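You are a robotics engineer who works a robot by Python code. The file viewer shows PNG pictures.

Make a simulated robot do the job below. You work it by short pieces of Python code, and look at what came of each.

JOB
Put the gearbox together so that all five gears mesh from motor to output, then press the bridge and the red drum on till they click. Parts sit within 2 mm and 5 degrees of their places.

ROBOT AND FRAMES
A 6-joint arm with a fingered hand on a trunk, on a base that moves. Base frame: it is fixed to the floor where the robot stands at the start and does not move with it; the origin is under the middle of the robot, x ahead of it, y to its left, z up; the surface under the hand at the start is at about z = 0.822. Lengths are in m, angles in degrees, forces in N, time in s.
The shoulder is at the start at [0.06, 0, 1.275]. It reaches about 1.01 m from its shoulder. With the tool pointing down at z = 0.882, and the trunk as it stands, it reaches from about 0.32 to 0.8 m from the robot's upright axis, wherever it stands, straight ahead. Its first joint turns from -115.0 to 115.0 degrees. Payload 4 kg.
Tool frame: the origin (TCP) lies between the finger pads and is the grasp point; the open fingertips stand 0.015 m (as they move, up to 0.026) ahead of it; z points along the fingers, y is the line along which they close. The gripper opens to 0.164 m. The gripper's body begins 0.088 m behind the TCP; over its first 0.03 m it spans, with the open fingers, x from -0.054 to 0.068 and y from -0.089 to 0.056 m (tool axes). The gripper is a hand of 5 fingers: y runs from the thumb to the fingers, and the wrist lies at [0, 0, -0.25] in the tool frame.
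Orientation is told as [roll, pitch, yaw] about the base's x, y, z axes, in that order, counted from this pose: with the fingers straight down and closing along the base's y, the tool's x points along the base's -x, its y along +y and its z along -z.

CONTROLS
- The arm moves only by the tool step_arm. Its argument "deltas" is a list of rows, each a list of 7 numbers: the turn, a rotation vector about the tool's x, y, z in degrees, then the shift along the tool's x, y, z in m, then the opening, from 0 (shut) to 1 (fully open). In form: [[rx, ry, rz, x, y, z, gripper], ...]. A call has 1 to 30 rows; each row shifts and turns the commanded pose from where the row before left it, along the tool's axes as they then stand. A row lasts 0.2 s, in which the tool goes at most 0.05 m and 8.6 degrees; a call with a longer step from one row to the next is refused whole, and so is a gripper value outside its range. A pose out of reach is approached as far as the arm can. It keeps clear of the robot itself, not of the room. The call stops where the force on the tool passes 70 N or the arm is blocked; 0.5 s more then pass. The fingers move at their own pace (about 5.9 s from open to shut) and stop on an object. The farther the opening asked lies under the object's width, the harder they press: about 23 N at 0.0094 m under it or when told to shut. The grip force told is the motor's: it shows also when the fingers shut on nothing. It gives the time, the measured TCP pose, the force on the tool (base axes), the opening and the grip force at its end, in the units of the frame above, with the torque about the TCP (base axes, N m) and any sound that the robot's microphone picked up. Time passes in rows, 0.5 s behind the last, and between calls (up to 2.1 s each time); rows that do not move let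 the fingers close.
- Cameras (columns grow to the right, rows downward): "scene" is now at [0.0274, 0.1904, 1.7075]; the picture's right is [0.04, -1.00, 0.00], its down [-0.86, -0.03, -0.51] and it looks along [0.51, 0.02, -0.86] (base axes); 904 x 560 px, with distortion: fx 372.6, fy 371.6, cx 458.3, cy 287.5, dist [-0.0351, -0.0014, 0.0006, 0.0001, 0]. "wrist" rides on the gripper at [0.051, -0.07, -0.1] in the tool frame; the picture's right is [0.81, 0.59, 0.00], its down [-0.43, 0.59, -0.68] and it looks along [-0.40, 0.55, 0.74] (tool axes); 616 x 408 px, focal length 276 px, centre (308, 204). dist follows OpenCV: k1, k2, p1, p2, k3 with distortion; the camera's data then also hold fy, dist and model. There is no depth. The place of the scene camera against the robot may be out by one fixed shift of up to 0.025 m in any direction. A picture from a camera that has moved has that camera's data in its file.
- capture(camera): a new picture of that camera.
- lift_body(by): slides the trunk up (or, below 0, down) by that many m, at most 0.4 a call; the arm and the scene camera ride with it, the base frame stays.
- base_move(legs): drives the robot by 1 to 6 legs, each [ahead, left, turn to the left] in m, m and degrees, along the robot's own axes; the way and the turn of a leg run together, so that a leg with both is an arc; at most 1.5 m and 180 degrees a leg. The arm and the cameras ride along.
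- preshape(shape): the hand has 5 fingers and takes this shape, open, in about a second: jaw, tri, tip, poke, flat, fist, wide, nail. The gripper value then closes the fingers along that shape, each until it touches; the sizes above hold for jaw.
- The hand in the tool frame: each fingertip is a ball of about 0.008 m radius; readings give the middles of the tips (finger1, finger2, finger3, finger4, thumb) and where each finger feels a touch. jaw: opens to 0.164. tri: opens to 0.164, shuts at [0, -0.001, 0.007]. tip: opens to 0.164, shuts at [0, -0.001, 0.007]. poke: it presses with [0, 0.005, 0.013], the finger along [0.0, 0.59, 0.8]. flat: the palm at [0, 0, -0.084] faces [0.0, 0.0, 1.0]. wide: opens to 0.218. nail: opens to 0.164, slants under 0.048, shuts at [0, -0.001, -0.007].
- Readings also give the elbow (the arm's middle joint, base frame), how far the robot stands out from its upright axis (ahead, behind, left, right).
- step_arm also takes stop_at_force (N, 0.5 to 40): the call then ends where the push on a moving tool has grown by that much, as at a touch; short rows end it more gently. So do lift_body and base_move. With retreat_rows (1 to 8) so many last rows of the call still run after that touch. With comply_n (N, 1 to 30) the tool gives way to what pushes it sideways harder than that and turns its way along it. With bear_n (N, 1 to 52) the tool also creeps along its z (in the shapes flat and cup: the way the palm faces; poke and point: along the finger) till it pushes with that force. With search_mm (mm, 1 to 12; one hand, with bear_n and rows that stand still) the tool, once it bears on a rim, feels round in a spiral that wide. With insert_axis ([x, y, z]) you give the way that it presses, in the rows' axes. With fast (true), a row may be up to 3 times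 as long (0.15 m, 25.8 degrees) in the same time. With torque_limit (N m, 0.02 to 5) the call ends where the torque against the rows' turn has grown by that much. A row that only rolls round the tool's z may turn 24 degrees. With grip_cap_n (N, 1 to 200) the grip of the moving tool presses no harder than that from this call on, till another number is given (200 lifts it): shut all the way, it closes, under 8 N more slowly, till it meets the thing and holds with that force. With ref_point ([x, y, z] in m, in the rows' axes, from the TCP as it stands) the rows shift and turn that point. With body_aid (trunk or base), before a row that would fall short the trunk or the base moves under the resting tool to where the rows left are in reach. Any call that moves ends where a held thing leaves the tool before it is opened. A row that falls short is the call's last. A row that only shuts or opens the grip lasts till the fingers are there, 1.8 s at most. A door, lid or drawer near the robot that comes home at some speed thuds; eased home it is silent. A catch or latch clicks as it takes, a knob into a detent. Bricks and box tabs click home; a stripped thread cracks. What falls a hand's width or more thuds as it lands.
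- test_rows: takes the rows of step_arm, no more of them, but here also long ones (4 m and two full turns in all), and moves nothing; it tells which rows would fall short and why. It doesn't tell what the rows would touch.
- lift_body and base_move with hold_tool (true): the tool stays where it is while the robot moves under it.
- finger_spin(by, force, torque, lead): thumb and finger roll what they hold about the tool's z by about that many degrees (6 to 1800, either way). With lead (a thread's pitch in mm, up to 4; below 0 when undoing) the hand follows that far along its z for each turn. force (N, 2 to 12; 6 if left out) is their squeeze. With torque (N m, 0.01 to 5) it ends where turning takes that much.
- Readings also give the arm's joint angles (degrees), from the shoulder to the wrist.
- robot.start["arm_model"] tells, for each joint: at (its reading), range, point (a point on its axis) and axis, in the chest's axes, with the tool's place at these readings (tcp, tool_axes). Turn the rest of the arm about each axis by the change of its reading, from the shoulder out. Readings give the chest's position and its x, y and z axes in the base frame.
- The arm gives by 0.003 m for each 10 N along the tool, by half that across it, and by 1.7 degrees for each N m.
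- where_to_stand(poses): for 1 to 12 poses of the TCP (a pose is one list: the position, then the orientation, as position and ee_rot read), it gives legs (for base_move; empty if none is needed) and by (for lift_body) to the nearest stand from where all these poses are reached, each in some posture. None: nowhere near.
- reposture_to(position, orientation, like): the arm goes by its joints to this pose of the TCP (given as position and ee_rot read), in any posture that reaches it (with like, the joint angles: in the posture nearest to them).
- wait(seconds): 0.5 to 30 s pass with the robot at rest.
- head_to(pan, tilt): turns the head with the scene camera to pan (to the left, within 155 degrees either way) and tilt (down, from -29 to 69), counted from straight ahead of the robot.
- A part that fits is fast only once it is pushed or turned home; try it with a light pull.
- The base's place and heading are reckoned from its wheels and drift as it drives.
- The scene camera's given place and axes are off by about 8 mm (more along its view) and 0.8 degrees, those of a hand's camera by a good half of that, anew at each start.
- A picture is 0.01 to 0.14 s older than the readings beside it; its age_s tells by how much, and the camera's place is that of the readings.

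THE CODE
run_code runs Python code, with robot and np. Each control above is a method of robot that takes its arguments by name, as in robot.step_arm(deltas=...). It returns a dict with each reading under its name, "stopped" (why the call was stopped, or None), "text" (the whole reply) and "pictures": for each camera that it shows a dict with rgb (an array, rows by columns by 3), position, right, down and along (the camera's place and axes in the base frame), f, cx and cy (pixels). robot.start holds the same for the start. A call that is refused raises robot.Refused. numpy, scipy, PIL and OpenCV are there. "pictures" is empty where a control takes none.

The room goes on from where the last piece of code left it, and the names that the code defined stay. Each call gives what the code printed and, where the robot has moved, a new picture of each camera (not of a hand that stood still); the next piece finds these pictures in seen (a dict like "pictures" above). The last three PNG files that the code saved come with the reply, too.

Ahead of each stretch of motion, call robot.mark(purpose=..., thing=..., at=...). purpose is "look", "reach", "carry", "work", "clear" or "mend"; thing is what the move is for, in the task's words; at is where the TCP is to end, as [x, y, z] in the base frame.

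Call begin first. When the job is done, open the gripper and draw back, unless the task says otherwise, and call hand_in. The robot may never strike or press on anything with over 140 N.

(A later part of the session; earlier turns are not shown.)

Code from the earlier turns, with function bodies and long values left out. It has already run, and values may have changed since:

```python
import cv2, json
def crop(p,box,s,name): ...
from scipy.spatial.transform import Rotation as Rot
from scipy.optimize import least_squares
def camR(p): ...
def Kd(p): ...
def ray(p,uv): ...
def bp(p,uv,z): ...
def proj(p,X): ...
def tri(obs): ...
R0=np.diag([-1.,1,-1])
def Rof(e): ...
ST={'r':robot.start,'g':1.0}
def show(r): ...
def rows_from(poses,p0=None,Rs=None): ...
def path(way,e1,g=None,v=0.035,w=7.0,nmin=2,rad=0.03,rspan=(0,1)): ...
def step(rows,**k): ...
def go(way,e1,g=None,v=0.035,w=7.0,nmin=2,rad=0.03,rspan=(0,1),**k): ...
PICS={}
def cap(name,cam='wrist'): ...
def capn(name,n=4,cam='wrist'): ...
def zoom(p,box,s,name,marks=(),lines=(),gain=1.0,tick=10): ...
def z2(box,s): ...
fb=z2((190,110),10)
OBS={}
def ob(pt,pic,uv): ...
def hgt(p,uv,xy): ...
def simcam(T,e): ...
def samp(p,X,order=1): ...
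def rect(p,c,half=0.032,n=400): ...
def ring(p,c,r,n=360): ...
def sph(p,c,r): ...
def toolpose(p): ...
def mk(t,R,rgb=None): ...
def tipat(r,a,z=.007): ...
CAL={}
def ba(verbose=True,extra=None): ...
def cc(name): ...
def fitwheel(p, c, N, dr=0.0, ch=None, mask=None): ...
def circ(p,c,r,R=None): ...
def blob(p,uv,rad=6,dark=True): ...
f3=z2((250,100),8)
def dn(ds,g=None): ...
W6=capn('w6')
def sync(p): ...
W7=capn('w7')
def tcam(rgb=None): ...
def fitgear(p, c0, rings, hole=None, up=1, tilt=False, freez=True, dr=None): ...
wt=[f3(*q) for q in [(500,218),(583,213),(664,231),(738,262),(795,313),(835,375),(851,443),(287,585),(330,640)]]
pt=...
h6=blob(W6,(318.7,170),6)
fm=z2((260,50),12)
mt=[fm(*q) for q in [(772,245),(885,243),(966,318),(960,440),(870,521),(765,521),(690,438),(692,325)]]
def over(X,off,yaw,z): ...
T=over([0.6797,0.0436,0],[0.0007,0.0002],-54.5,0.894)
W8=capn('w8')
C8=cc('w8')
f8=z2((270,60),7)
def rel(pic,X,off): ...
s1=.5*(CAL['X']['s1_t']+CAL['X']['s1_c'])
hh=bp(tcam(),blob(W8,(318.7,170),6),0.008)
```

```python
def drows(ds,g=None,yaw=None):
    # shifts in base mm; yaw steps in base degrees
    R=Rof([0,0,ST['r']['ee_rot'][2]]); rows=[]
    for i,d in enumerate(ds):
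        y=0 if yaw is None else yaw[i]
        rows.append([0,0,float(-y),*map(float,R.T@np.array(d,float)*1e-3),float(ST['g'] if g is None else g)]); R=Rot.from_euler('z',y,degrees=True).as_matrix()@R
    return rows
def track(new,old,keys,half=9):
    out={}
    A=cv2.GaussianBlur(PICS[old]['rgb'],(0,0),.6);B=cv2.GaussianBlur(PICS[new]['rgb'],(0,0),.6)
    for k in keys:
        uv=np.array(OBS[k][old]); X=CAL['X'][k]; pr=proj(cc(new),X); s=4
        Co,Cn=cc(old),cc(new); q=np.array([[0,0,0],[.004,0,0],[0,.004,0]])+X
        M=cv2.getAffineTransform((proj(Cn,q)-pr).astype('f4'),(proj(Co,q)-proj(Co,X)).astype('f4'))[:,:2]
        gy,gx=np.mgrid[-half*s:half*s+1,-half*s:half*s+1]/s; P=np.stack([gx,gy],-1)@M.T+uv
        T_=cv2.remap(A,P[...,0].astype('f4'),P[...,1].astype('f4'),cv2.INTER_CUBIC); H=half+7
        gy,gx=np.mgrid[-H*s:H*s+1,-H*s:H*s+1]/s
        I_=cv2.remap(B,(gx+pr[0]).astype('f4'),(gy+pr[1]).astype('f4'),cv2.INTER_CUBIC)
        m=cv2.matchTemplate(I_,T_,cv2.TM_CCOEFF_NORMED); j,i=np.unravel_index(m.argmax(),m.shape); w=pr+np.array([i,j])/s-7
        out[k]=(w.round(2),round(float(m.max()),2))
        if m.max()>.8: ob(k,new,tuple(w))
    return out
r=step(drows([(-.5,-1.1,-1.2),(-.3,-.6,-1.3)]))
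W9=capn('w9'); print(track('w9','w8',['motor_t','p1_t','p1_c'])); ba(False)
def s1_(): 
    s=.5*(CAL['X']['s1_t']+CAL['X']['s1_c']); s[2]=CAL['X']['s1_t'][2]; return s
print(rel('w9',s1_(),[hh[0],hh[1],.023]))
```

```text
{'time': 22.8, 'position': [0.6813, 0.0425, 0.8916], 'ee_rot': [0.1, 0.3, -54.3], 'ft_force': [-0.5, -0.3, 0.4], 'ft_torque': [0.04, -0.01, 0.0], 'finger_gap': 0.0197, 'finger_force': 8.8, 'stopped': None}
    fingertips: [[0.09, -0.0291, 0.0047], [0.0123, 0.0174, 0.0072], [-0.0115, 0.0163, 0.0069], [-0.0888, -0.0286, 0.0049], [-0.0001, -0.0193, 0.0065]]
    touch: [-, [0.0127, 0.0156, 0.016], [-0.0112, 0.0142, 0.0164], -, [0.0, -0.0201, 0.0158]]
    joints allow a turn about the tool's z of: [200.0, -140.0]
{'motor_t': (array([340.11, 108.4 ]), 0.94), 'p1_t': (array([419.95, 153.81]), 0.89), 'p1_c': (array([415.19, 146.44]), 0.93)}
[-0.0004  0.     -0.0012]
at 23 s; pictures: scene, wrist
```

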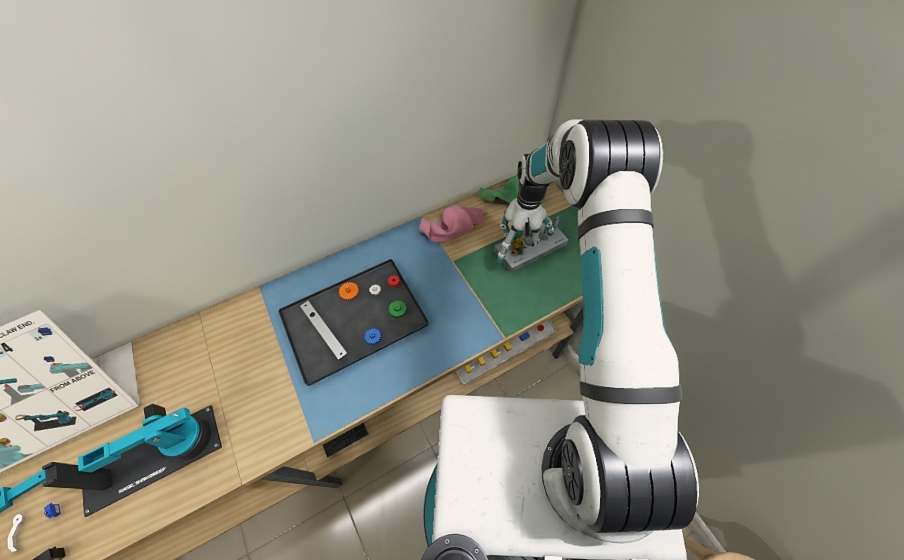

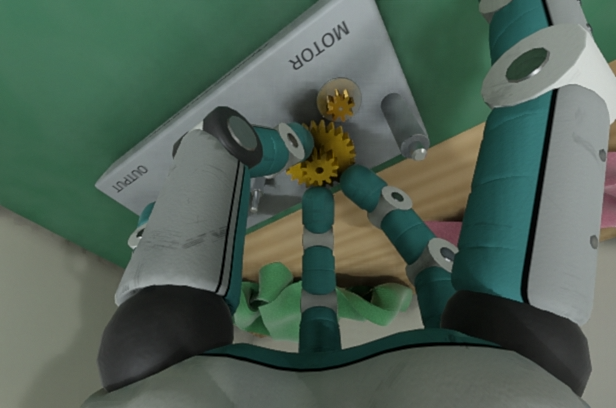

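```python
r=step(drows([(-.3,0,-.8)]+[(0,0,-1)]*18),stop_at_force=4)
W10=capn('w10'); print(track('w10','w9',['motor_t','p1_t','p1_c'])); ba(False)
print(rel('w10',s1_(),[hh[0],hh[1],.023]),blob(W10,(318.7,170),6))
zoom(W10,(270,80,450,220),7,'a.png',gain=1.3)
```

```text
{'time': 27.2, 'position': [0.68, 0.0429, 0.8773], 'ee_rot': [0.0, 0.3, -54.3], 'ft_force': [0.1, -0.9, 0.8], 'ft_torque': [-0.01, 0.0, 0.02], 'finger_gap': 0.0197, 'finger_force': 8.2, 'stopped': "stopped in row 19: the force on the tool changed by as much as was asked; the commanded pose now lies on the row's line, as far along as the tool got"}
    fingertips: [[0.09, -0.0291, 0.0047], [0.0116, 0.0167, 0.0069], [-0.0119, 0.0151, 0.0072], [-0.0888, -0.0286, 0.0049], [-0.0001, -0.0193, 0.0065]]
    touch: [-, [0.0111, 0.0146, 0.0168], [-0.0114, 0.0134, 0.0166], -, [-0.0009, -0.0209, 0.0165]]
    joints allow a turn about the tool's z of: [200.0, -140.0]
    stopped in row 19: the force on the tool changed by as much as was asked; the commanded pose now lies on the row's line, as far along as the tool got
{'motor_t': (array([341.97, 122.9 ]), 0.76), 'p1_t': (array([430.41, 177.06]), 0.96), 'p1_c': (array([425.35, 169.33]), 0.98)}
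[ 0.0004 -0.0002  0.0135] (np.float64(319.45506257110355), np.float64(171.67463026166098))
at 27 s; pictures: scene, wrist, a.png
```

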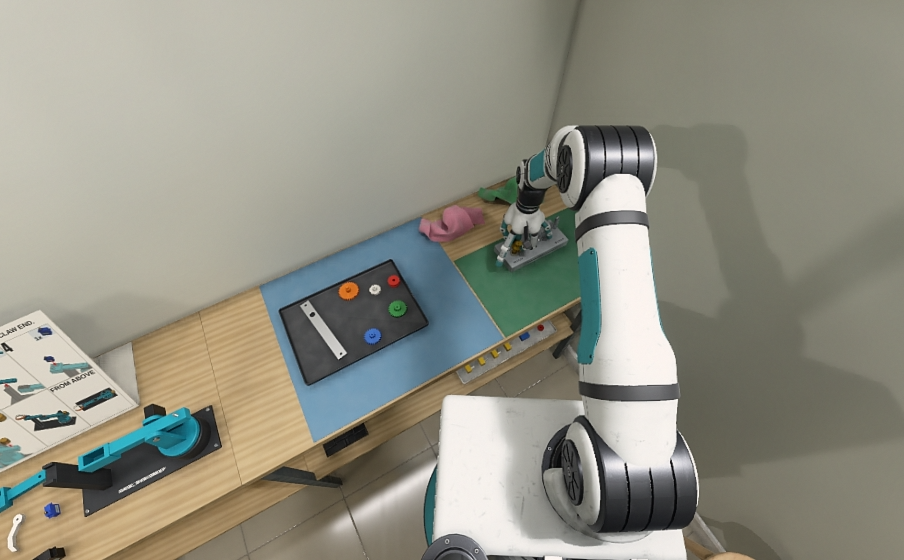

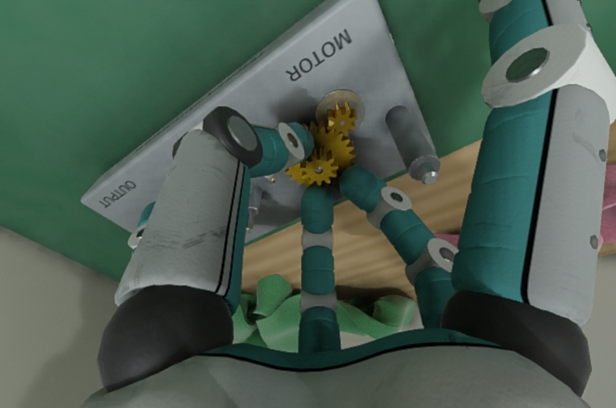

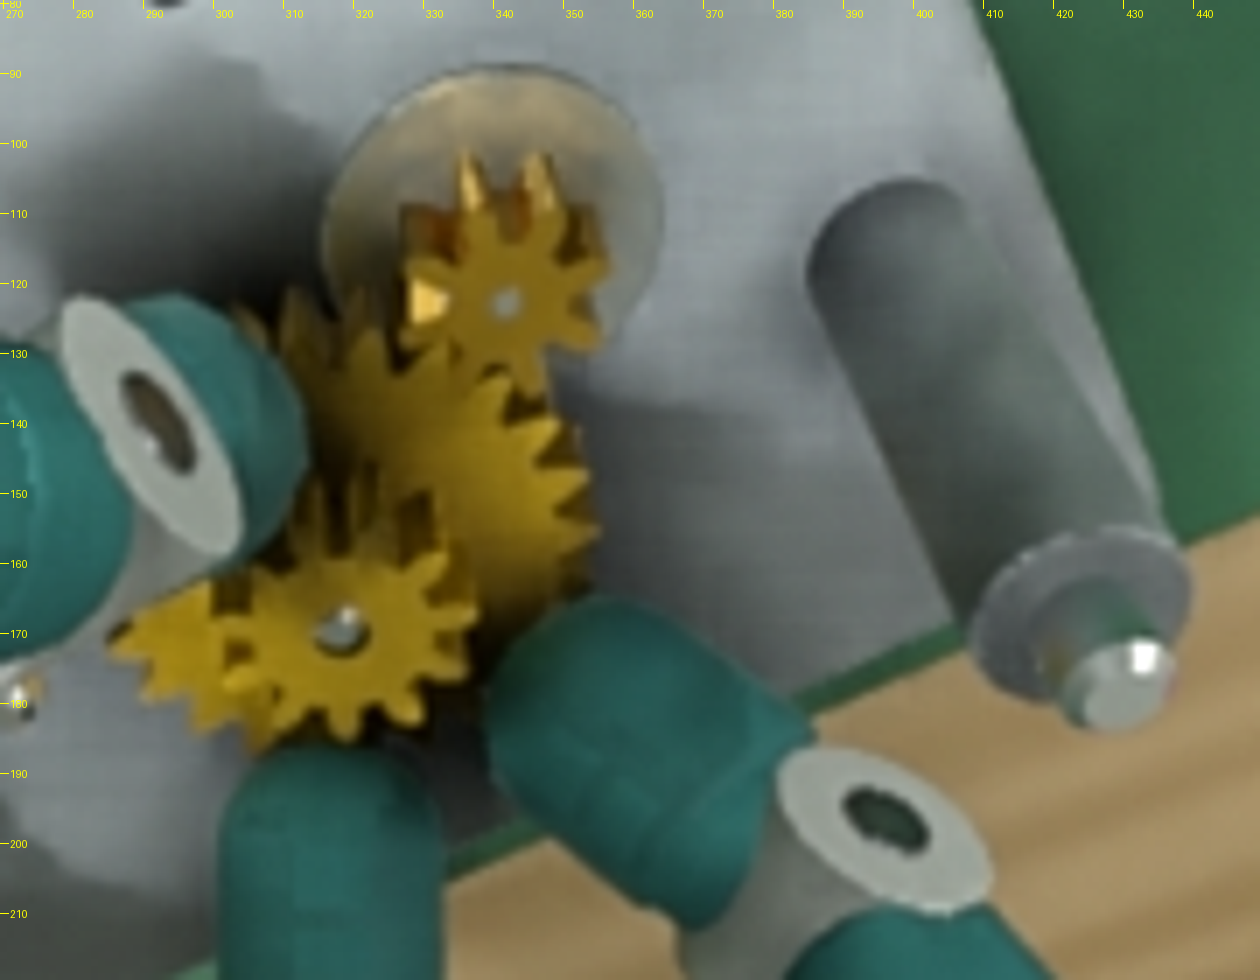

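```python
ob('motor_t','w10',z2((270,80),7)(506,303)); ob('s1_t','w10',z2((270,80),7)(338,628)); ba(False)
robot.mark(purpose='clear',thing='yellow gear',at=[0.68,0.043,0.93])
r=step(dn([0,0,-1],g=0.026/0.164))
robot.mark(purpose='reach',thing='white gear',at=[0.5305,0.4430,0.848])
p=ST['r']['position']
r=go([[p[0],p[1],0.945],[0.5305,0.4430,0.93],[0.5305,0.4430,0.868]],[0,0,-32],g=0.0215/0.164 if False else None,rad=0.04,rspan=(.1,.9))
W11=capn('w11'); C=cc('w11'); print(toolpose(W11)[0])
zoom(W11,(250,90,390,230),8,'a.png',marks=[proj(C,CAL['X']['white_t'])])
S=capn('s11',3,'scene'); zoom(S,(485,205,585,280),10,'b.png',gain=1.2)
```

```text
{'time': 28.7, 'position': [0.6812, 0.0429, 0.879], 'ee_rot': [0.1, 0.3, -54.3], 'ft_force': [-0.5, 0.2, -0.7], 'ft_torque': [0.01, 0.0, 0.04], 'finger_gap': 0.0268, 'finger_force': 0.1, 'stopped': None}
    fingertips: [[0.1119, -0.0366, -0.0107], [0.0118, 0.0167, 0.0063], [-0.0127, 0.0173, 0.0059], [-0.1097, -0.0348, -0.0077], [0.0007, -0.0202, 0.0064]]
    joints allow a turn about the tool's z of: [200.0, -140.0]
{'time': 32.8, 'position': [0.5306, 0.4433, 0.8641], 'ee_rot': [-0.2, -0.2, -32.3], 'ft_force': [-1.0, -0.6, -1.3], 'ft_torque': [0.0, 0.0, 0.0], 'finger_gap': 0.0268, 'finger_force': 0.1, 'stopped': None}
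    fingertips: [[0.1119, -0.0366, -0.0107], [0.0118, 0.0167, 0.0063], [-0.0127, 0.0173, 0.0059], [-0.1113, -0.0351, -0.0087], [0.0007, -0.0202, 0.0064]]
    joints allow a turn about the tool's z of: [180.0, -150.0]
[0.53   0.4432 0.8645]
at 33 s; pictures: scene, wrist, a.png, b.png
```

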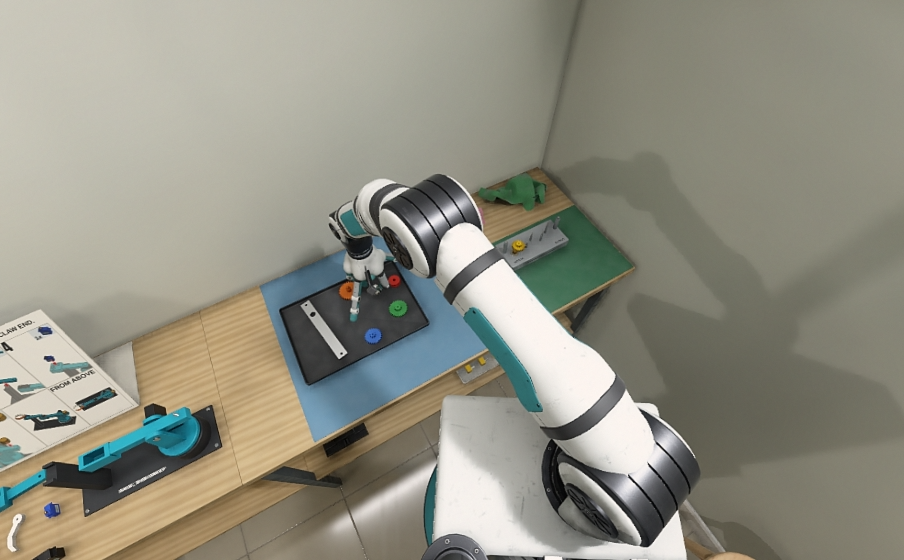

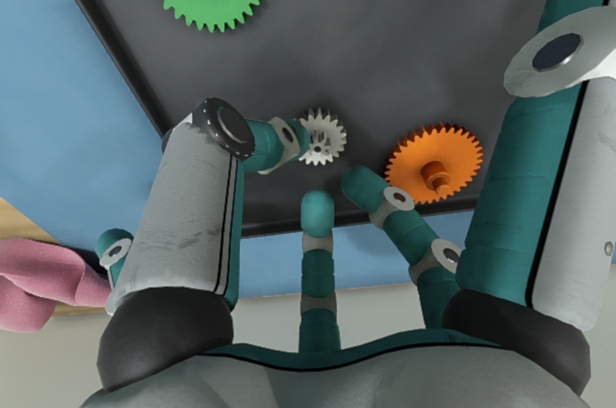

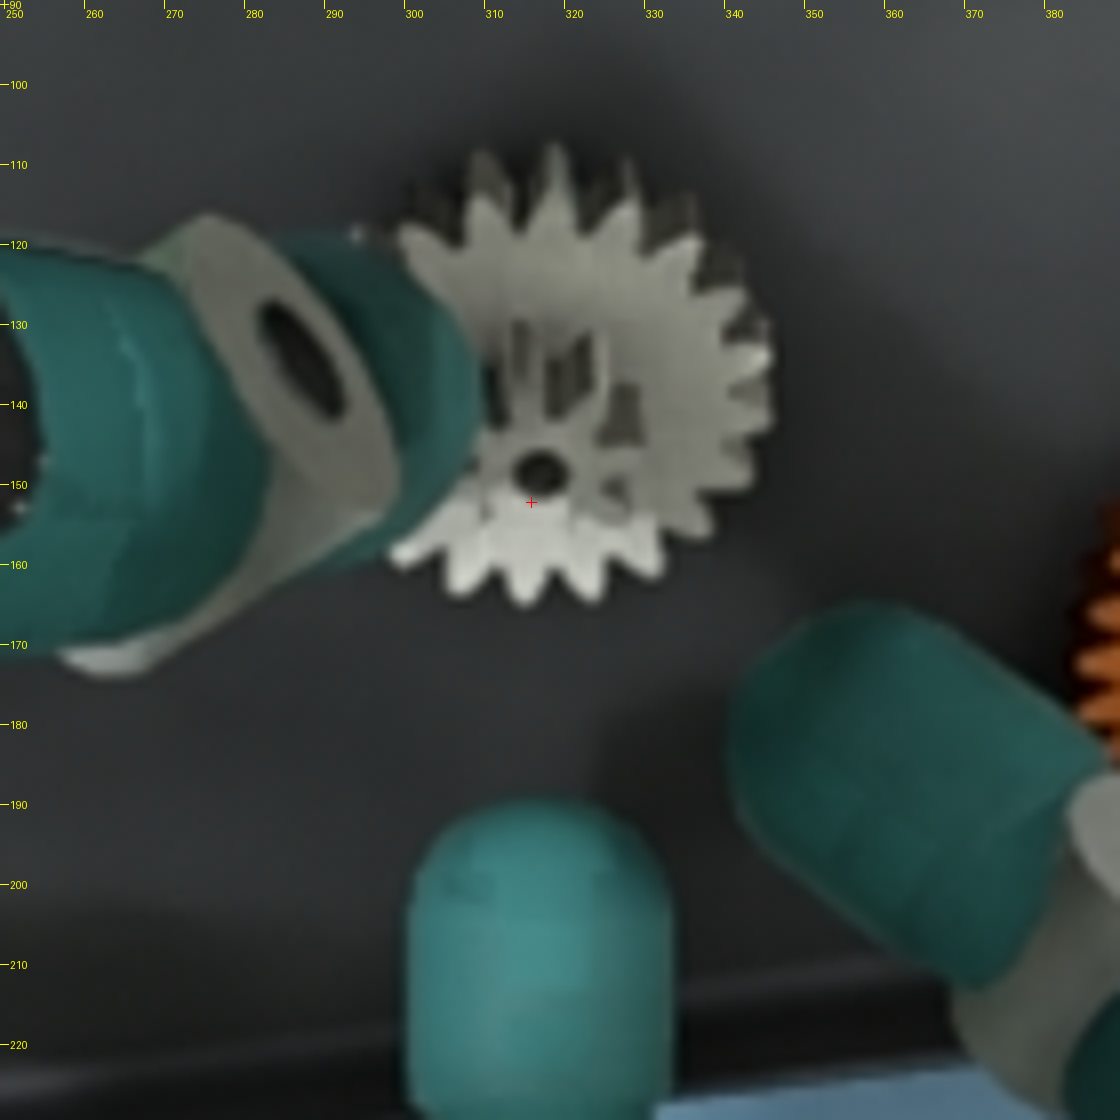

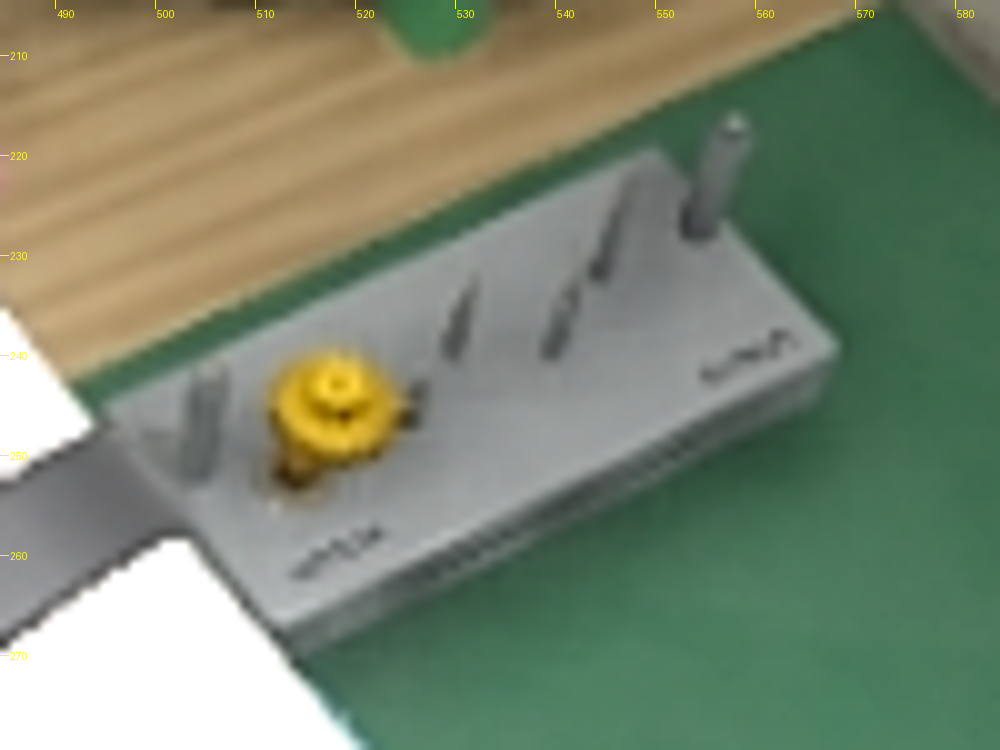

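```python
f=z2((250,90),8)
wt=[f(*q) for q in [(402,226),(478,196),(633,203),(699,234),(746,289),(771,354),(772,422),(752,486),(710,537),(660,578),(597,602),(524,607),(453,597),(393,566)]]
h=blob(W11,f(540,473),5); ob('white_t','w11',h); ba(False); print(CAL['X']['white_t'],CAL['tp']['w11'][0])
F=fitgear(cc('w11'),CAL['X']['white_t']-[0,0,.008],[(20,0,wt)],h,dr=0.0); print(F)
print(fitgear(cc('w11'),np.r_[F['c'][:2],0.831],[(20,0,wt)],h,freez=False))
zoom(W11,(380,115,490,215),10,'a.png')
```

```text
[0.531  0.4433 0.8368] [0.5309 0.4433 0.8648]
{'c': array([0.5289, 0.4422, 0.8324]), 'tilt': array([-0., -0.]), 'dr': np.float64(-0.0), 'ph': array([1.05]), 'rms': 0.24}
{'c': array([0.5296, 0.4426, 0.831 ]), 'tilt': array([-0., -0.]), 'dr': np.float64(0.17), 'ph': array([1.06]), 'rms': 0.24}
at 33 s; pictures: a.png
```

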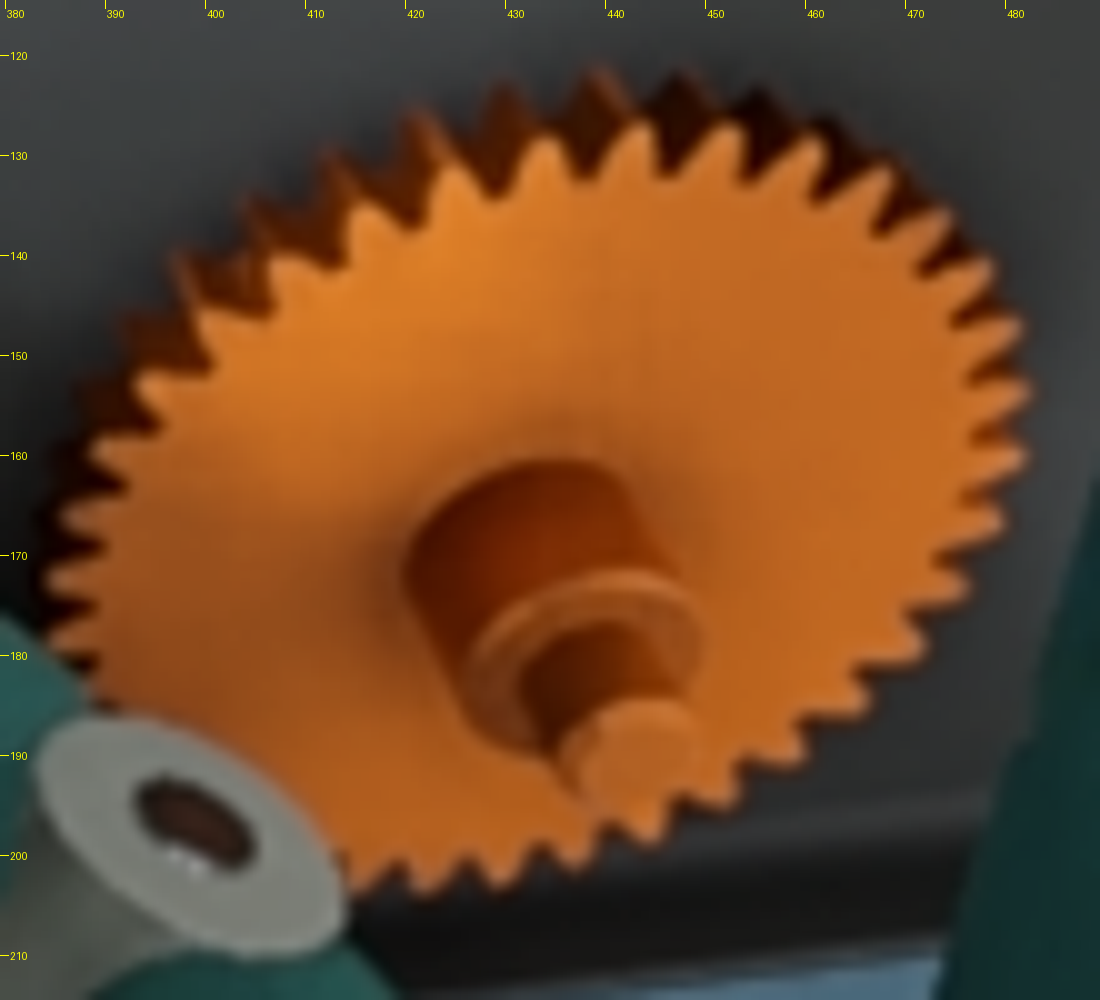

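```python
fo=z2((380,115),10); ob('or_t','w11',fo(640,757)); ob('or_c','w11',fo(587,664))
OWT=[fo(*q) for q in [(47,641),(45,578),(62,514),(90,445),(135,380),(197,317),(273,260),(360,206),(453,165),(551,137),(646,124),(738,126),(822,142),(894,170),(952,212),(994,263),(1022,322),(1031,390),(1026,458),(1005,525),(969,592),(925,655),(868,713),(801,765),(730,806),(653,843),(577,868),(499,887),(422,894)]]
r=step(drows([(-.8,-.4,-4),(-.7,-.4,-5),(0,0,-3.5),(0,0,-1.5)]+[(0,0,-.8)]*9,g=0.0215/0.164),stop_at_force=2.2)
W12=capn('w12',2); print(blob(W12,(318,170),6))
r=step(dn([-0.7,-0.4,0,0],g=0),grip_cap_n=9)
W13=capn('w13'); print(blob(W13,(318,170),6))
zoom(W13,(250,100,390,240),8,'a.png')
```

```text
{'time': 35.7, 'position': [0.5294, 0.4421, 0.8466], 'ee_rot': [-0.2, -0.2, -32.3], 'ft_force': [-0.7, -0.7, 1.2], 'ft_torque': [0.02, 0.0, 0.02], 'finger_gap': 0.0217, 'finger_force': 0.0, 'stopped': "stopped in row 12: the force on the tool changed by as much as was asked; the commanded pose now lies on the row's line, as far along as the tool got"}
    fingertips: [[0.1122, -0.0364, -0.0105], [0.0115, 0.0156, 0.0072], [-0.011, 0.0151, 0.0071], [-0.1095, -0.0353, -0.0079], [0.0, -0.0189, 0.0061]]
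    touch: [-, [0.0093, 0.0133, 0.0142], -, -, [0.0009, -0.017, 0.0141]]
    joints allow a turn about the tool's z of: [180.0, -150.0]
    stopped in row 12: the force on the tool changed by as much as was asked; the commanded pose now lies on the row's line, as far along as the tool got
(np.float64(317.1894422310757), np.float64(170.21195219123507))
{'time': 37.6, 'position': [0.5287, 0.443, 0.8465], 'ee_rot': [-0.2, -0.2, -32.3], 'ft_force': [-0.2, -0.5, 1.8], 'ft_torque': [-0.01, 0.03, 0.01], 'finger_gap': 0.0145, 'finger_force': 8.6, 'stopped': None}
    mean force: [-0.31, -0.45, 2.16]
    fingertips: [[0.0941, -0.0299, 0.0031], [0.0092, 0.0126, 0.0075], [-0.0086, 0.0125, 0.0071], [-0.0965, -0.0319, 0.0018], [0.0, -0.0165, 0.0068]]
    touch: [-, [0.0106, 0.0124, 0.0155], [-0.0096, 0.0111, 0.0164], -, [0.0012, -0.0177, 0.0159]]
    joints allow a turn about the tool's z of: [180.0, -150.0]
(np.float64(316.9799035369775), np.float64(169.10209003215434))
at 38 s; pictures: scene, wrist, a.png
```

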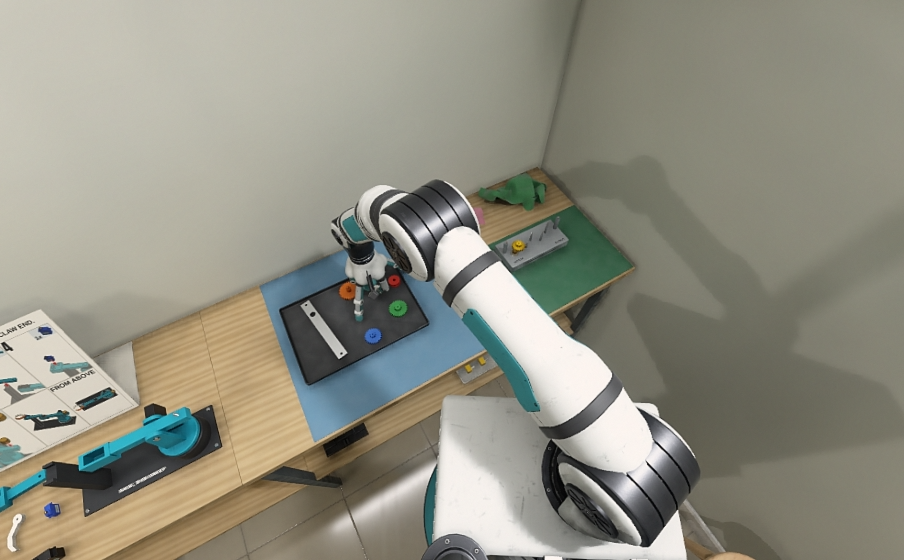

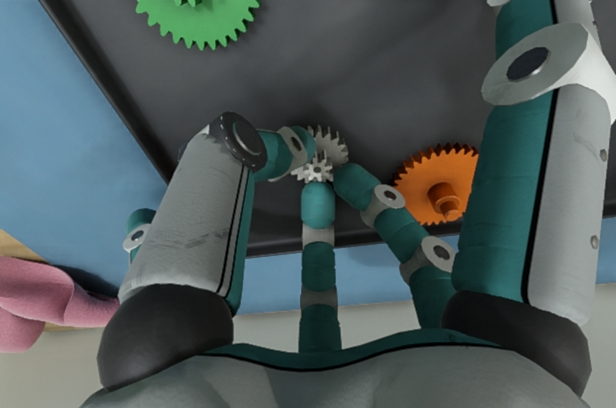

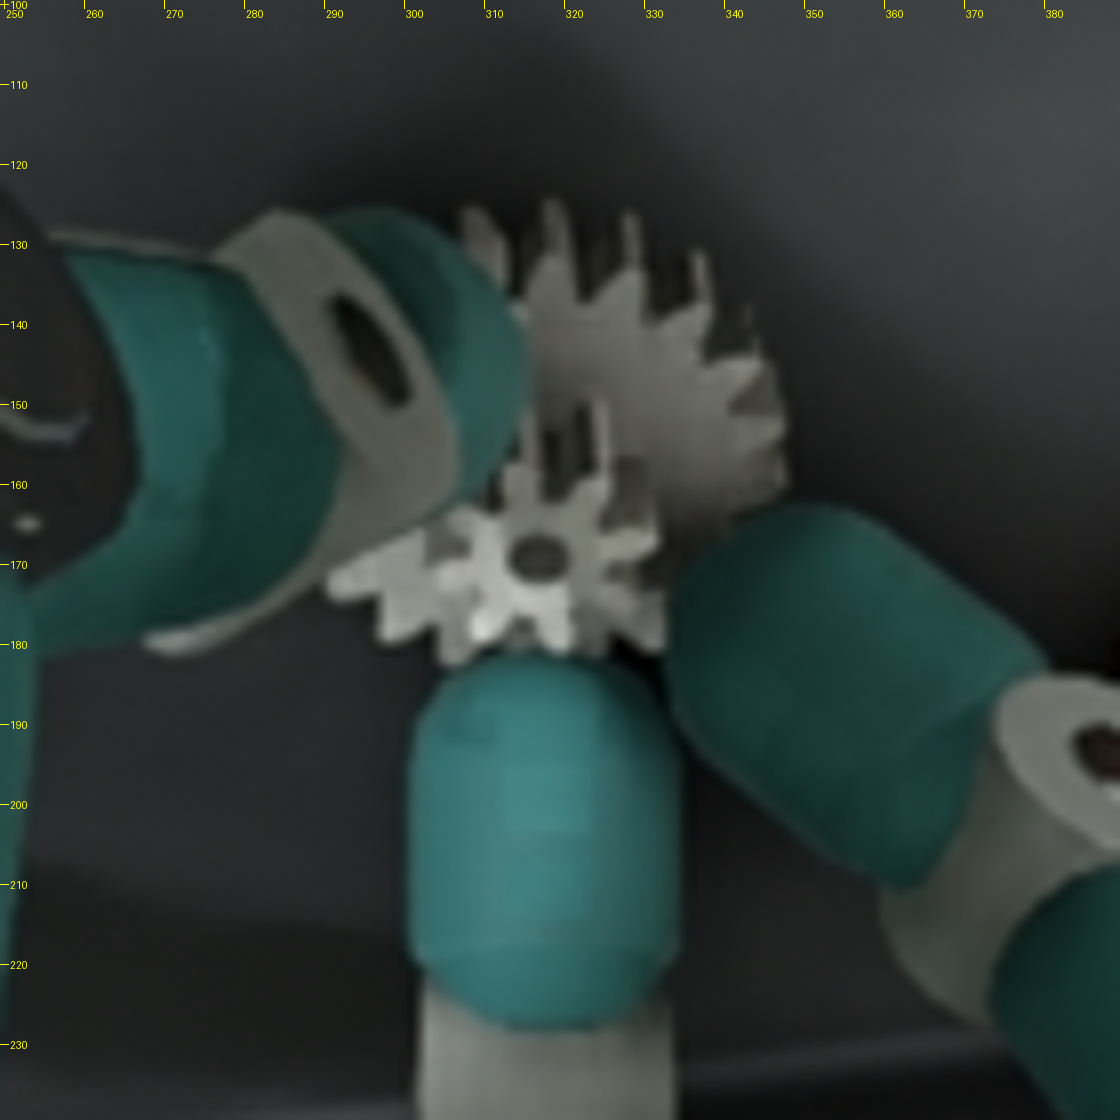

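```python
robot.mark(purpose='carry',thing='white gear',at=[0.681,0.0206,0.885])
sync(W13); p=ST['r']['position']
r=go([[p[0],p[1],0.95],[0.681,0.0206,0.95],[0.681,0.0206,0.922]],[0,0,0],rad=0.06,rspan=(.1,.9))
W14=capn('w14'); C=cc('w14'); print(toolpose(W14)[0],blob(W14,(318,170),6))
zoom(W14,(270,50,430,200),7,'a.png',marks=[proj(C,CAL['X'][k]) for k in ('motor_t','s1_t','s2_t','s2_c','p1_t','p1_c')],gain=1.2)
```

```text
{'time': 41.8, 'position': [0.6831, 0.0203, 0.9247], 'ee_rot': [0.1, -0.2, 0.2], 'ft_force': [0.6, -0.6, 0.0], 'ft_torque': [-0.03, 0.01, -0.04], 'finger_gap': 0.0145, 'finger_force': 8.4, 'stopped': None}
    fingertips: [[0.0895, -0.0294, 0.0051], [0.0092, 0.0126, 0.0075], [-0.0086, 0.0125, 0.0071], [-0.0935, -0.0305, 0.0043], [0.0, -0.0165, 0.0068]]
    touch: [-, [0.0096, 0.0123, 0.0163], [-0.0089, 0.0104, 0.0156], -, [0.0007, -0.0187, 0.0158]]
    joints allow a turn about the tool's z of: [260.0, -80.0]
[0.6828 0.0204 0.9234] (np.float64(317.4831730769231), np.float64(170.2034527972028))
at 42 s; pictures: scene, wrist, a.png
```

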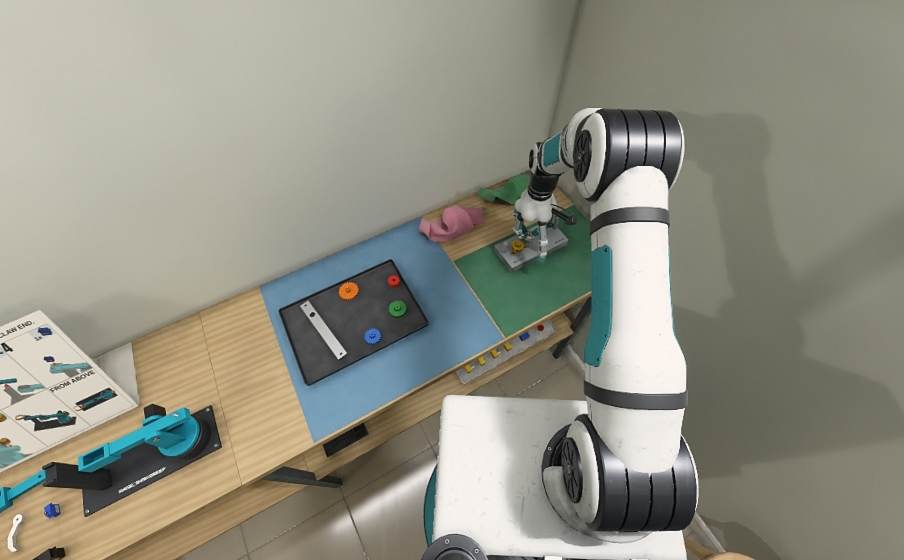

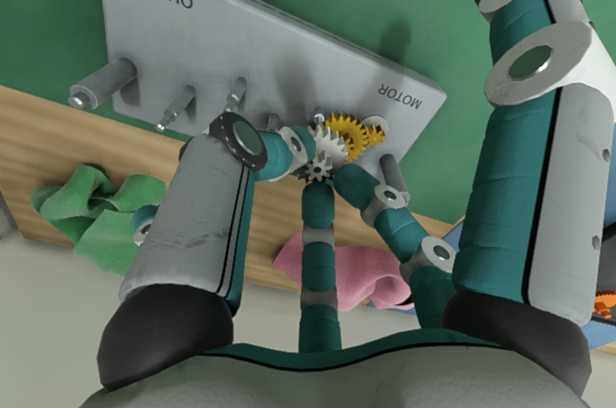

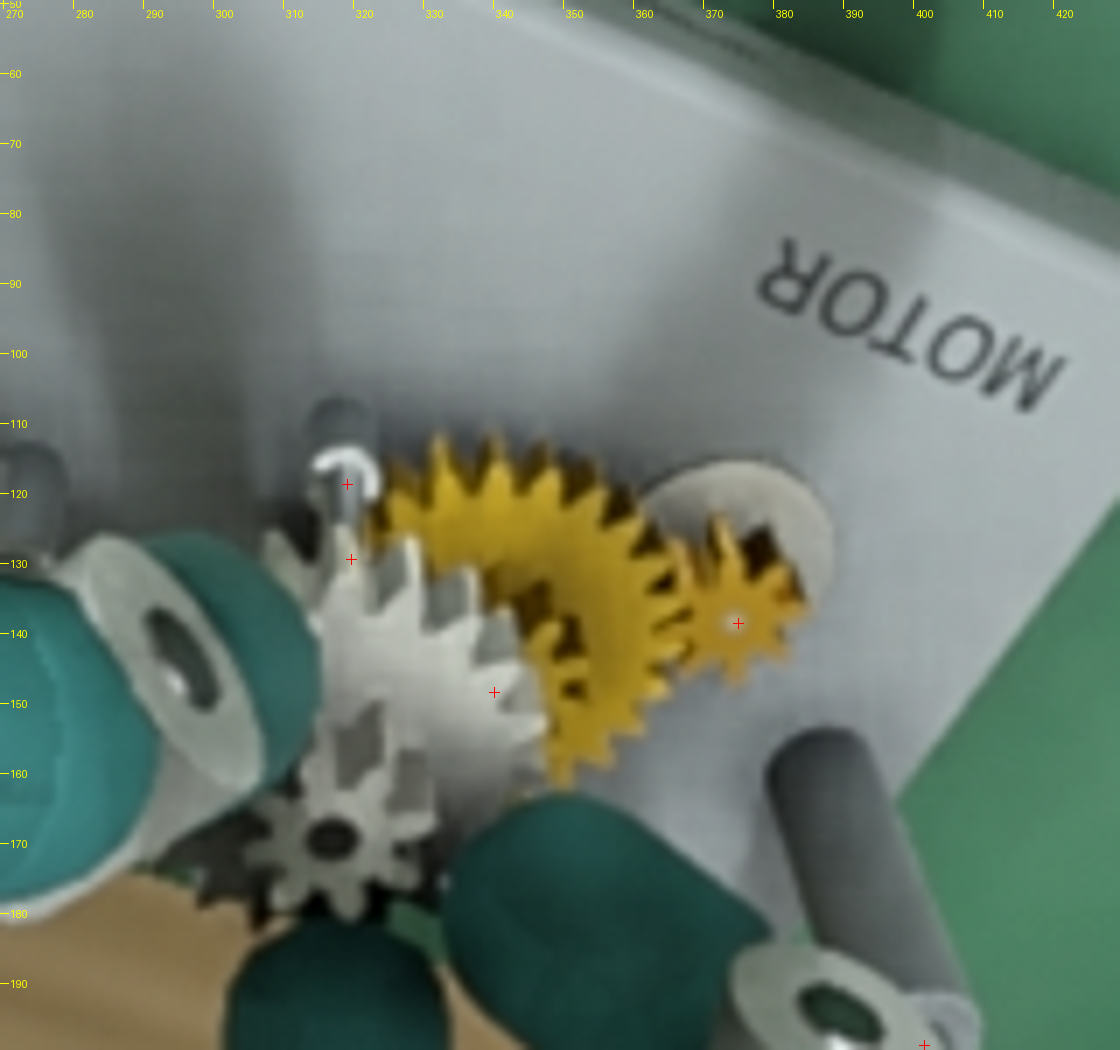

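```python
zoom(W14,(60,45,260,145),7,'a.png',gain=1.3)
zoom(W14,(295,105,390,190),13,'b.png',gain=1.1)
```

```text
at 42 s; pictures: a.png, b.png
```

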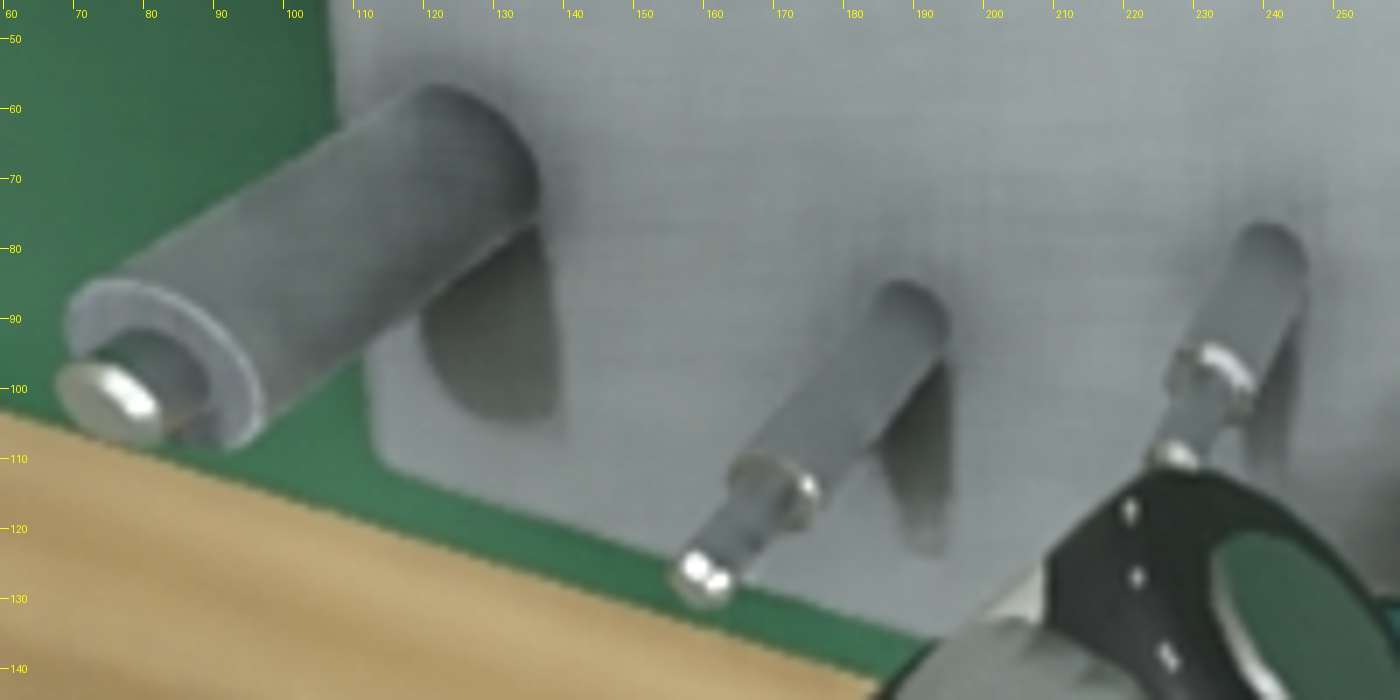

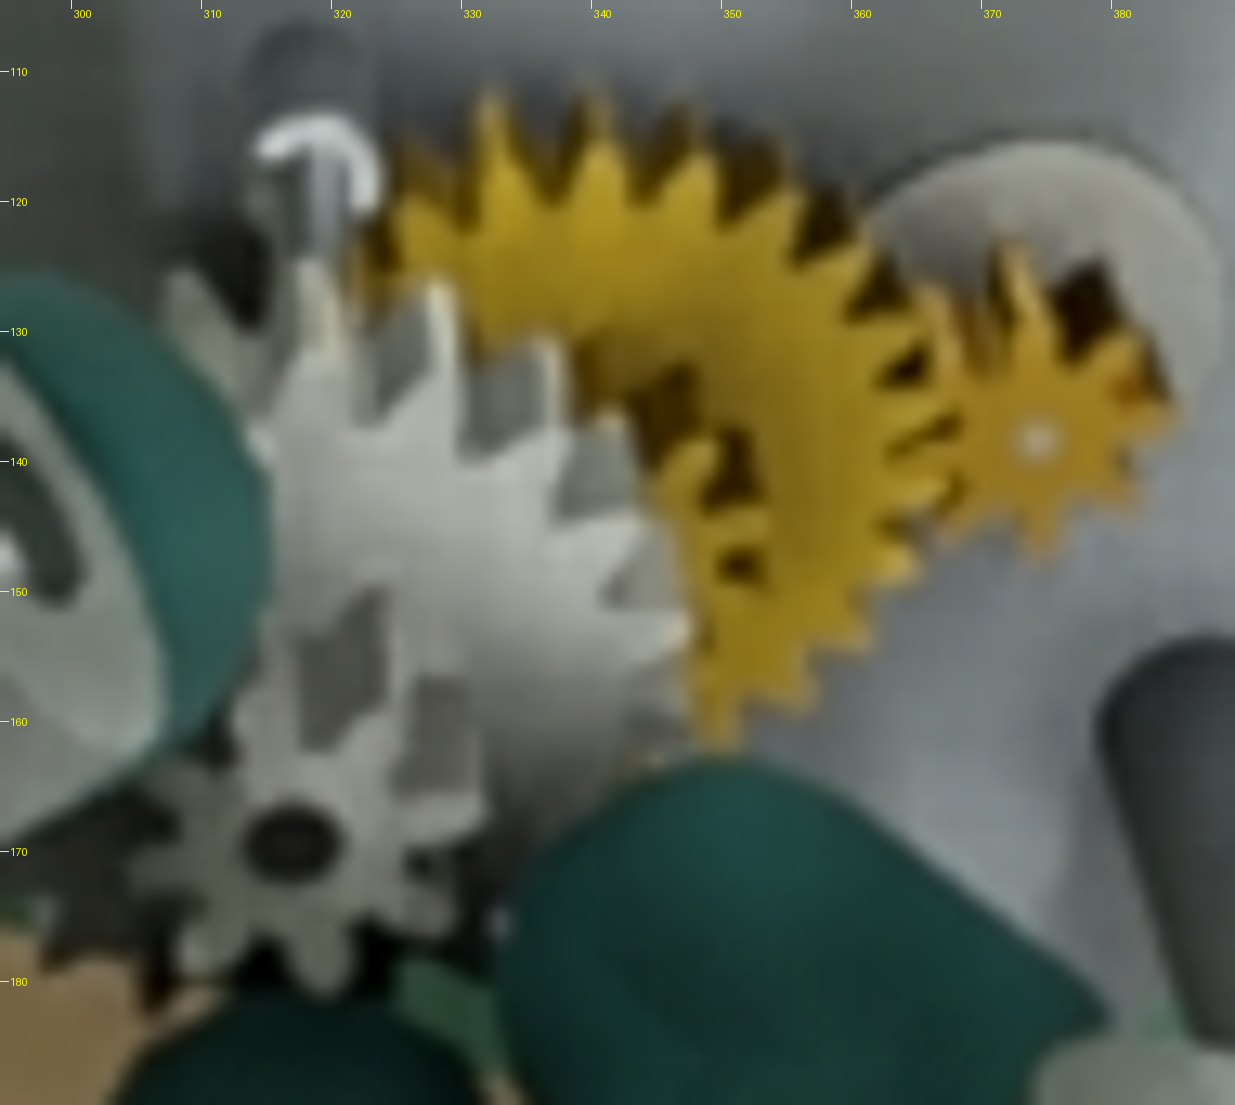

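```python
fA=z2((60,45),7); f=z2((295,105),13)
ob('motor_t','w14',f(1039,440)); ob('s2_c','w14',f(315,184))
ob('s4_c','w14',fA(1210,385)); ob('s4_c','w1',fb(868,348)); ob('s5_c','w14',fA(774,493)); ob('s5_c','w1',fb(512,578)); ob('s5_t','w14',fA(700,580)); ob('s5_t','w1',fb(486,688))
ob('p2_c','w14',fA(164,364)); ob('p2_t','w14',fA(106,406)); ob('s3_c','w1',fb(1193,450)); ob('s3_t','w1',fb(1197,543)); ob('s4_t','w1',fb(855,442))
ba()
X=CAL['X']
yw=[f(*q) for q in [(410,192),(505,158),(606,142),(705,153),(797,188),(868,245),(922,318),(946,492),(917,577),(868,652),(806,713)]]
yp=[f(*q) for q in [(715,440),(768,518)]]
c=s1_(); c[2]=X['s1_c'][2]+.007
FY=fitgear(cc('w14'),c,[(24,0,yw),(11,.008,yp)],freez=False); print(c,FY)
ww=[f(*q) for q in [(315,345),(447,372),(560,430),(643,517),(690,628)]]
wp=[f(*q) for q in [(258,682),(387,713),(480,808),(447,928),(328,994),(192,975),(130,875),(160,765)]]
FW=fitgear(tcam(),np.array([0,0,.016]),[(20,0,ww),(8,.008,wp)],f(293,843),up=-1,freez=False); print(FW)
print(fitgear(tcam(),np.array([0,0,.016]),[(20,0,ww),(8,.008,wp)],f(293,843),up=-1,freez=False,tilt=True,dr=0.))
def meshyaw(A,B,Np,php,Nw,phw,y0):
    th=np.degrees(np.arctan2(B[1]-A[1],B[0]-A[0])); pp,pw=360/Np,360/Nw
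    al=(php-th+pp/2)%pp-pp/2; tooth=th+180-al*Np/Nw+pw/2
    y=tooth-180+phw; return y0+(y-y0+pw/2)%pw-pw/2
def sh(i):
    X=CAL['X']; s=.5*(X[f's{i}_t']+X[f's{i}_c']); s[2]=X[f's{i}_t'][2]; return s
print(meshyaw(sh(1),sh(2),11,FY['ph'][1],20,FW['ph'][0],0), 'expected pinion phase',(180-54.3+8.53)%(360/11))
```

```text
[-5.9435  1.4842 -3.8396 -0.4342 -0.4753 -0.0573  8.8261] [0.5522 0.6929 0.9155 0.1612 0.2105 0.14   0.2275] 19.882524944448733 223
w0 [ 0.53 -0.45  0.31  0.01 -0.06 -0.09]
w1 [-0.17 -0.11  0.13  0.    0.02  0.02]
w10 [-0.02 -0.08 -0.4   0.   -0.01  0.02]
w11 [ 1.19 -0.07  0.11 -0.01 -0.01 -0.01]
w14 [-0.11  0.19 -0.09  0.    0.   -0.  ]
w2 [-0.28 -0.14 -0.14 -0.02  0.02  0.03]
w3 [-0.38 -0.01  0.21 -0.01 -0.01 -0.03]
w4 [ 0.35 -0.31 -0.17  0.01  0.01 -0.02]
w6 [-0.08  0.52 -0.16  0.01  0.01  0.04]
w7 [ 0.36  0.52  0.37 -0.01 -0.03  0.03]
w8 [-0.36 -0.14 -0.2   0.    0.01  0.  ]
w9 [-0.22  0.26  0.04  0.01  0.01 -0.02]
motor_t [0.6587 0.0543 0.8616]
s1_t [0.6799 0.0432 0.8683]
s2_t [0.6812 0.0208 0.8751]
p1_t [0.661  0.0833 0.9   ]
p1_c [0.6605 0.0827 0.8953]
cA [0.6086 0.0623 0.8477]
s2_c [0.6808 0.0204 0.8622]
red_t [0.5589 0.3926 0.8368]
white_t [0.5311 0.4431 0.8371]
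or_t [0.5242 0.5187 0.8462]
yel_t [0.4694 0.4735 0.8391]
s1_c [0.6797 0.0435 0.8536]
s4_c [ 0.7081 -0.0231  0.8789]
s5_c [ 0.7444 -0.0377  0.8775]
s5_t [ 0.7374 -0.0385  0.9011]
[0.6798 0.0433 0.8606] {'c': array([0.6798, 0.0433, 0.8606]), 'tilt': array([ 0., -0.]), 'dr': np.float64(-0.15), 'ph': array([-6.1 ,  0.47]), 'rms': 0.2}
{'c': array([ 0.0002, -0.0006,  0.016 ]), 'tilt': array([-0., -0.]), 'dr': np.float64(-0.42), 'ph': array([  1.34, -21.41]), 'rms': 0.54}
{'c': array([-0.0002, -0.0008,  0.016 ]), 'tilt': array([ 1.85, -2.37]), 'dr': np.float64(-0.01), 'ph': array([  3.02, -20.49]), 'rms': 0.69}
1.114106742829577 expected pinion phase 3.3209090909090833
at 42 s; pictures: none, as the robot has not moved
```

```python
wb=[f(*q) for q in [(180,270),(313,260),(438,280),(548,337)]]
for kw in (dict(freez=False),dict(freez=False,tilt=True)):
    print(fitgear(tcam(),np.array([0,0,.016]),[(20,0,ww+[f(48,968),f(152,1008)]),(8,.008,wp),(20,-.007,wb)],f(293,843),up=-1,**kw))
DIST={('motor_t','s1'):24.0,('s1','s2'):23.25,('s2','s3'):30.0,('s3','s4'):29.25,('s4','s5'):33.75}
def extra(ct_,cR,X):
    o=[]
    for k in ('s1','s2','s3','s4','s5','p1','p2'):
        if k+'_t' in X and k+'_c' in X: o+=list((X[k+'_t']-X[k+'_c'])[:2]*1e3/.1)
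    for i in range(2,6):
        if f's{i}_c' in X: o.append(((X[f's{i}_c']-X['s1_c'])[2]*1e3-8.2*(i-1))/(.3*(i-1)))
    for k in '_t','_c':
        if 'p2'+k in X: o.append((X['p2'+k]-X['p1'+k])[2]*1e3/.2)
    for k in ('white_t','yel_t','green_t','blue_t'):
        if k in X: o.append((X[k][2]-.8393)*1e3/.8)
    return np.array(o)
ba(False,extra); print({k:v for k,v in CAL['X'].items() if k[0] in 'sp'})
hw=bp(tcam(),f(293,843),.008); print(hw)
def syncp(name):
    t,R=CAL['tp'][name]; ST['r']=dict(ST['r']); ST['r']['position']=t.tolist(); ST['r']['ee_rot']=Rot.from_matrix(R@R0).as_euler('xyz',degrees=True).tolist()
syncp('w14'); T=over(sh(2),hw,1.3,sh(2)[2]+.023+.003); print(T)
r=go([T],[0,0,1.3],nmin=5)
W15=capn('w15'); C=cc('w15')
zoom(W15,(270,70,430,220),7,'a.png',marks=[proj(C,CAL['X'][k]) for k in ('motor_t','s1_t','s2_t','s2_c','p1_t','p1_c')],gain=1.2)
zoom(W15,(40,65,260,185),6,'b.png',marks=[proj(C,CAL['X'][k]) for k in ('s4_c','s5_t','s5_c')],gain=1.2)
```

```text
{'c': array([ 0.0002, -0.0007,  0.016 ]), 'tilt': array([0., 0.]), 'dr': np.float64(-0.41), 'ph': array([  1.97, -21.4 ,   1.9 ]), 'rms': 0.52}
{'c': array([ 0.0002, -0.0009,  0.016 ]), 'tilt': array([ 1.49, -0.02]), 'dr': np.float64(-0.38), 'ph': array([  2.1 , -21.15,   2.62]), 'rms': 0.5}
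{'s1_t': array([0.6795, 0.0433, 0.8688]), 's2_t': array([0.6807, 0.0205, 0.8761]), 'p1_t': array([0.6605, 0.083 , 0.9009]), 'p1_c': array([0.6605, 0.0829, 0.8951]), 's2_c': array([0.6807, 0.0205, 0.8624]), 's1_c': array([0.6795, 0.0433, 0.8541]), 's4_c': array([ 0.7082, -0.0231,  0.8788]), 's5_c': array([ 0.7377, -0.0385,  0.8868]), 's5_t': array([ 0.7377, -0.0385,  0.9008])}
[ 0.     -0.0006  0.008 ]
[0.6807 0.0211 0.9021]
{'time': 43.0, 'position': [0.6805, 0.0214, 0.9009], 'ee_rot': [0.1, -0.1, 1.3], 'ft_force': [0.2, -0.3, -0.7], 'ft_torque': [0.01, -0.01, 0.01], 'finger_gap': 0.0145, 'finger_force': 9.0, 'stopped': None}
    fingertips: [[0.0895, -0.0294, 0.0051], [0.0092, 0.0126, 0.0075], [-0.0086, 0.0125, 0.0071], [-0.0935, -0.0305, 0.0043], [0.0, -0.0165, 0.0068]]
    touch: [-, [0.0094, 0.0129, 0.016], [-0.009, 0.0106, 0.0159], -, [0.0008, -0.018, 0.0162]]
    joints allow a turn about the tool's z of: [260.0, -80.0]
at 43 s; pictures: scene, wrist, a.png, b.png
```

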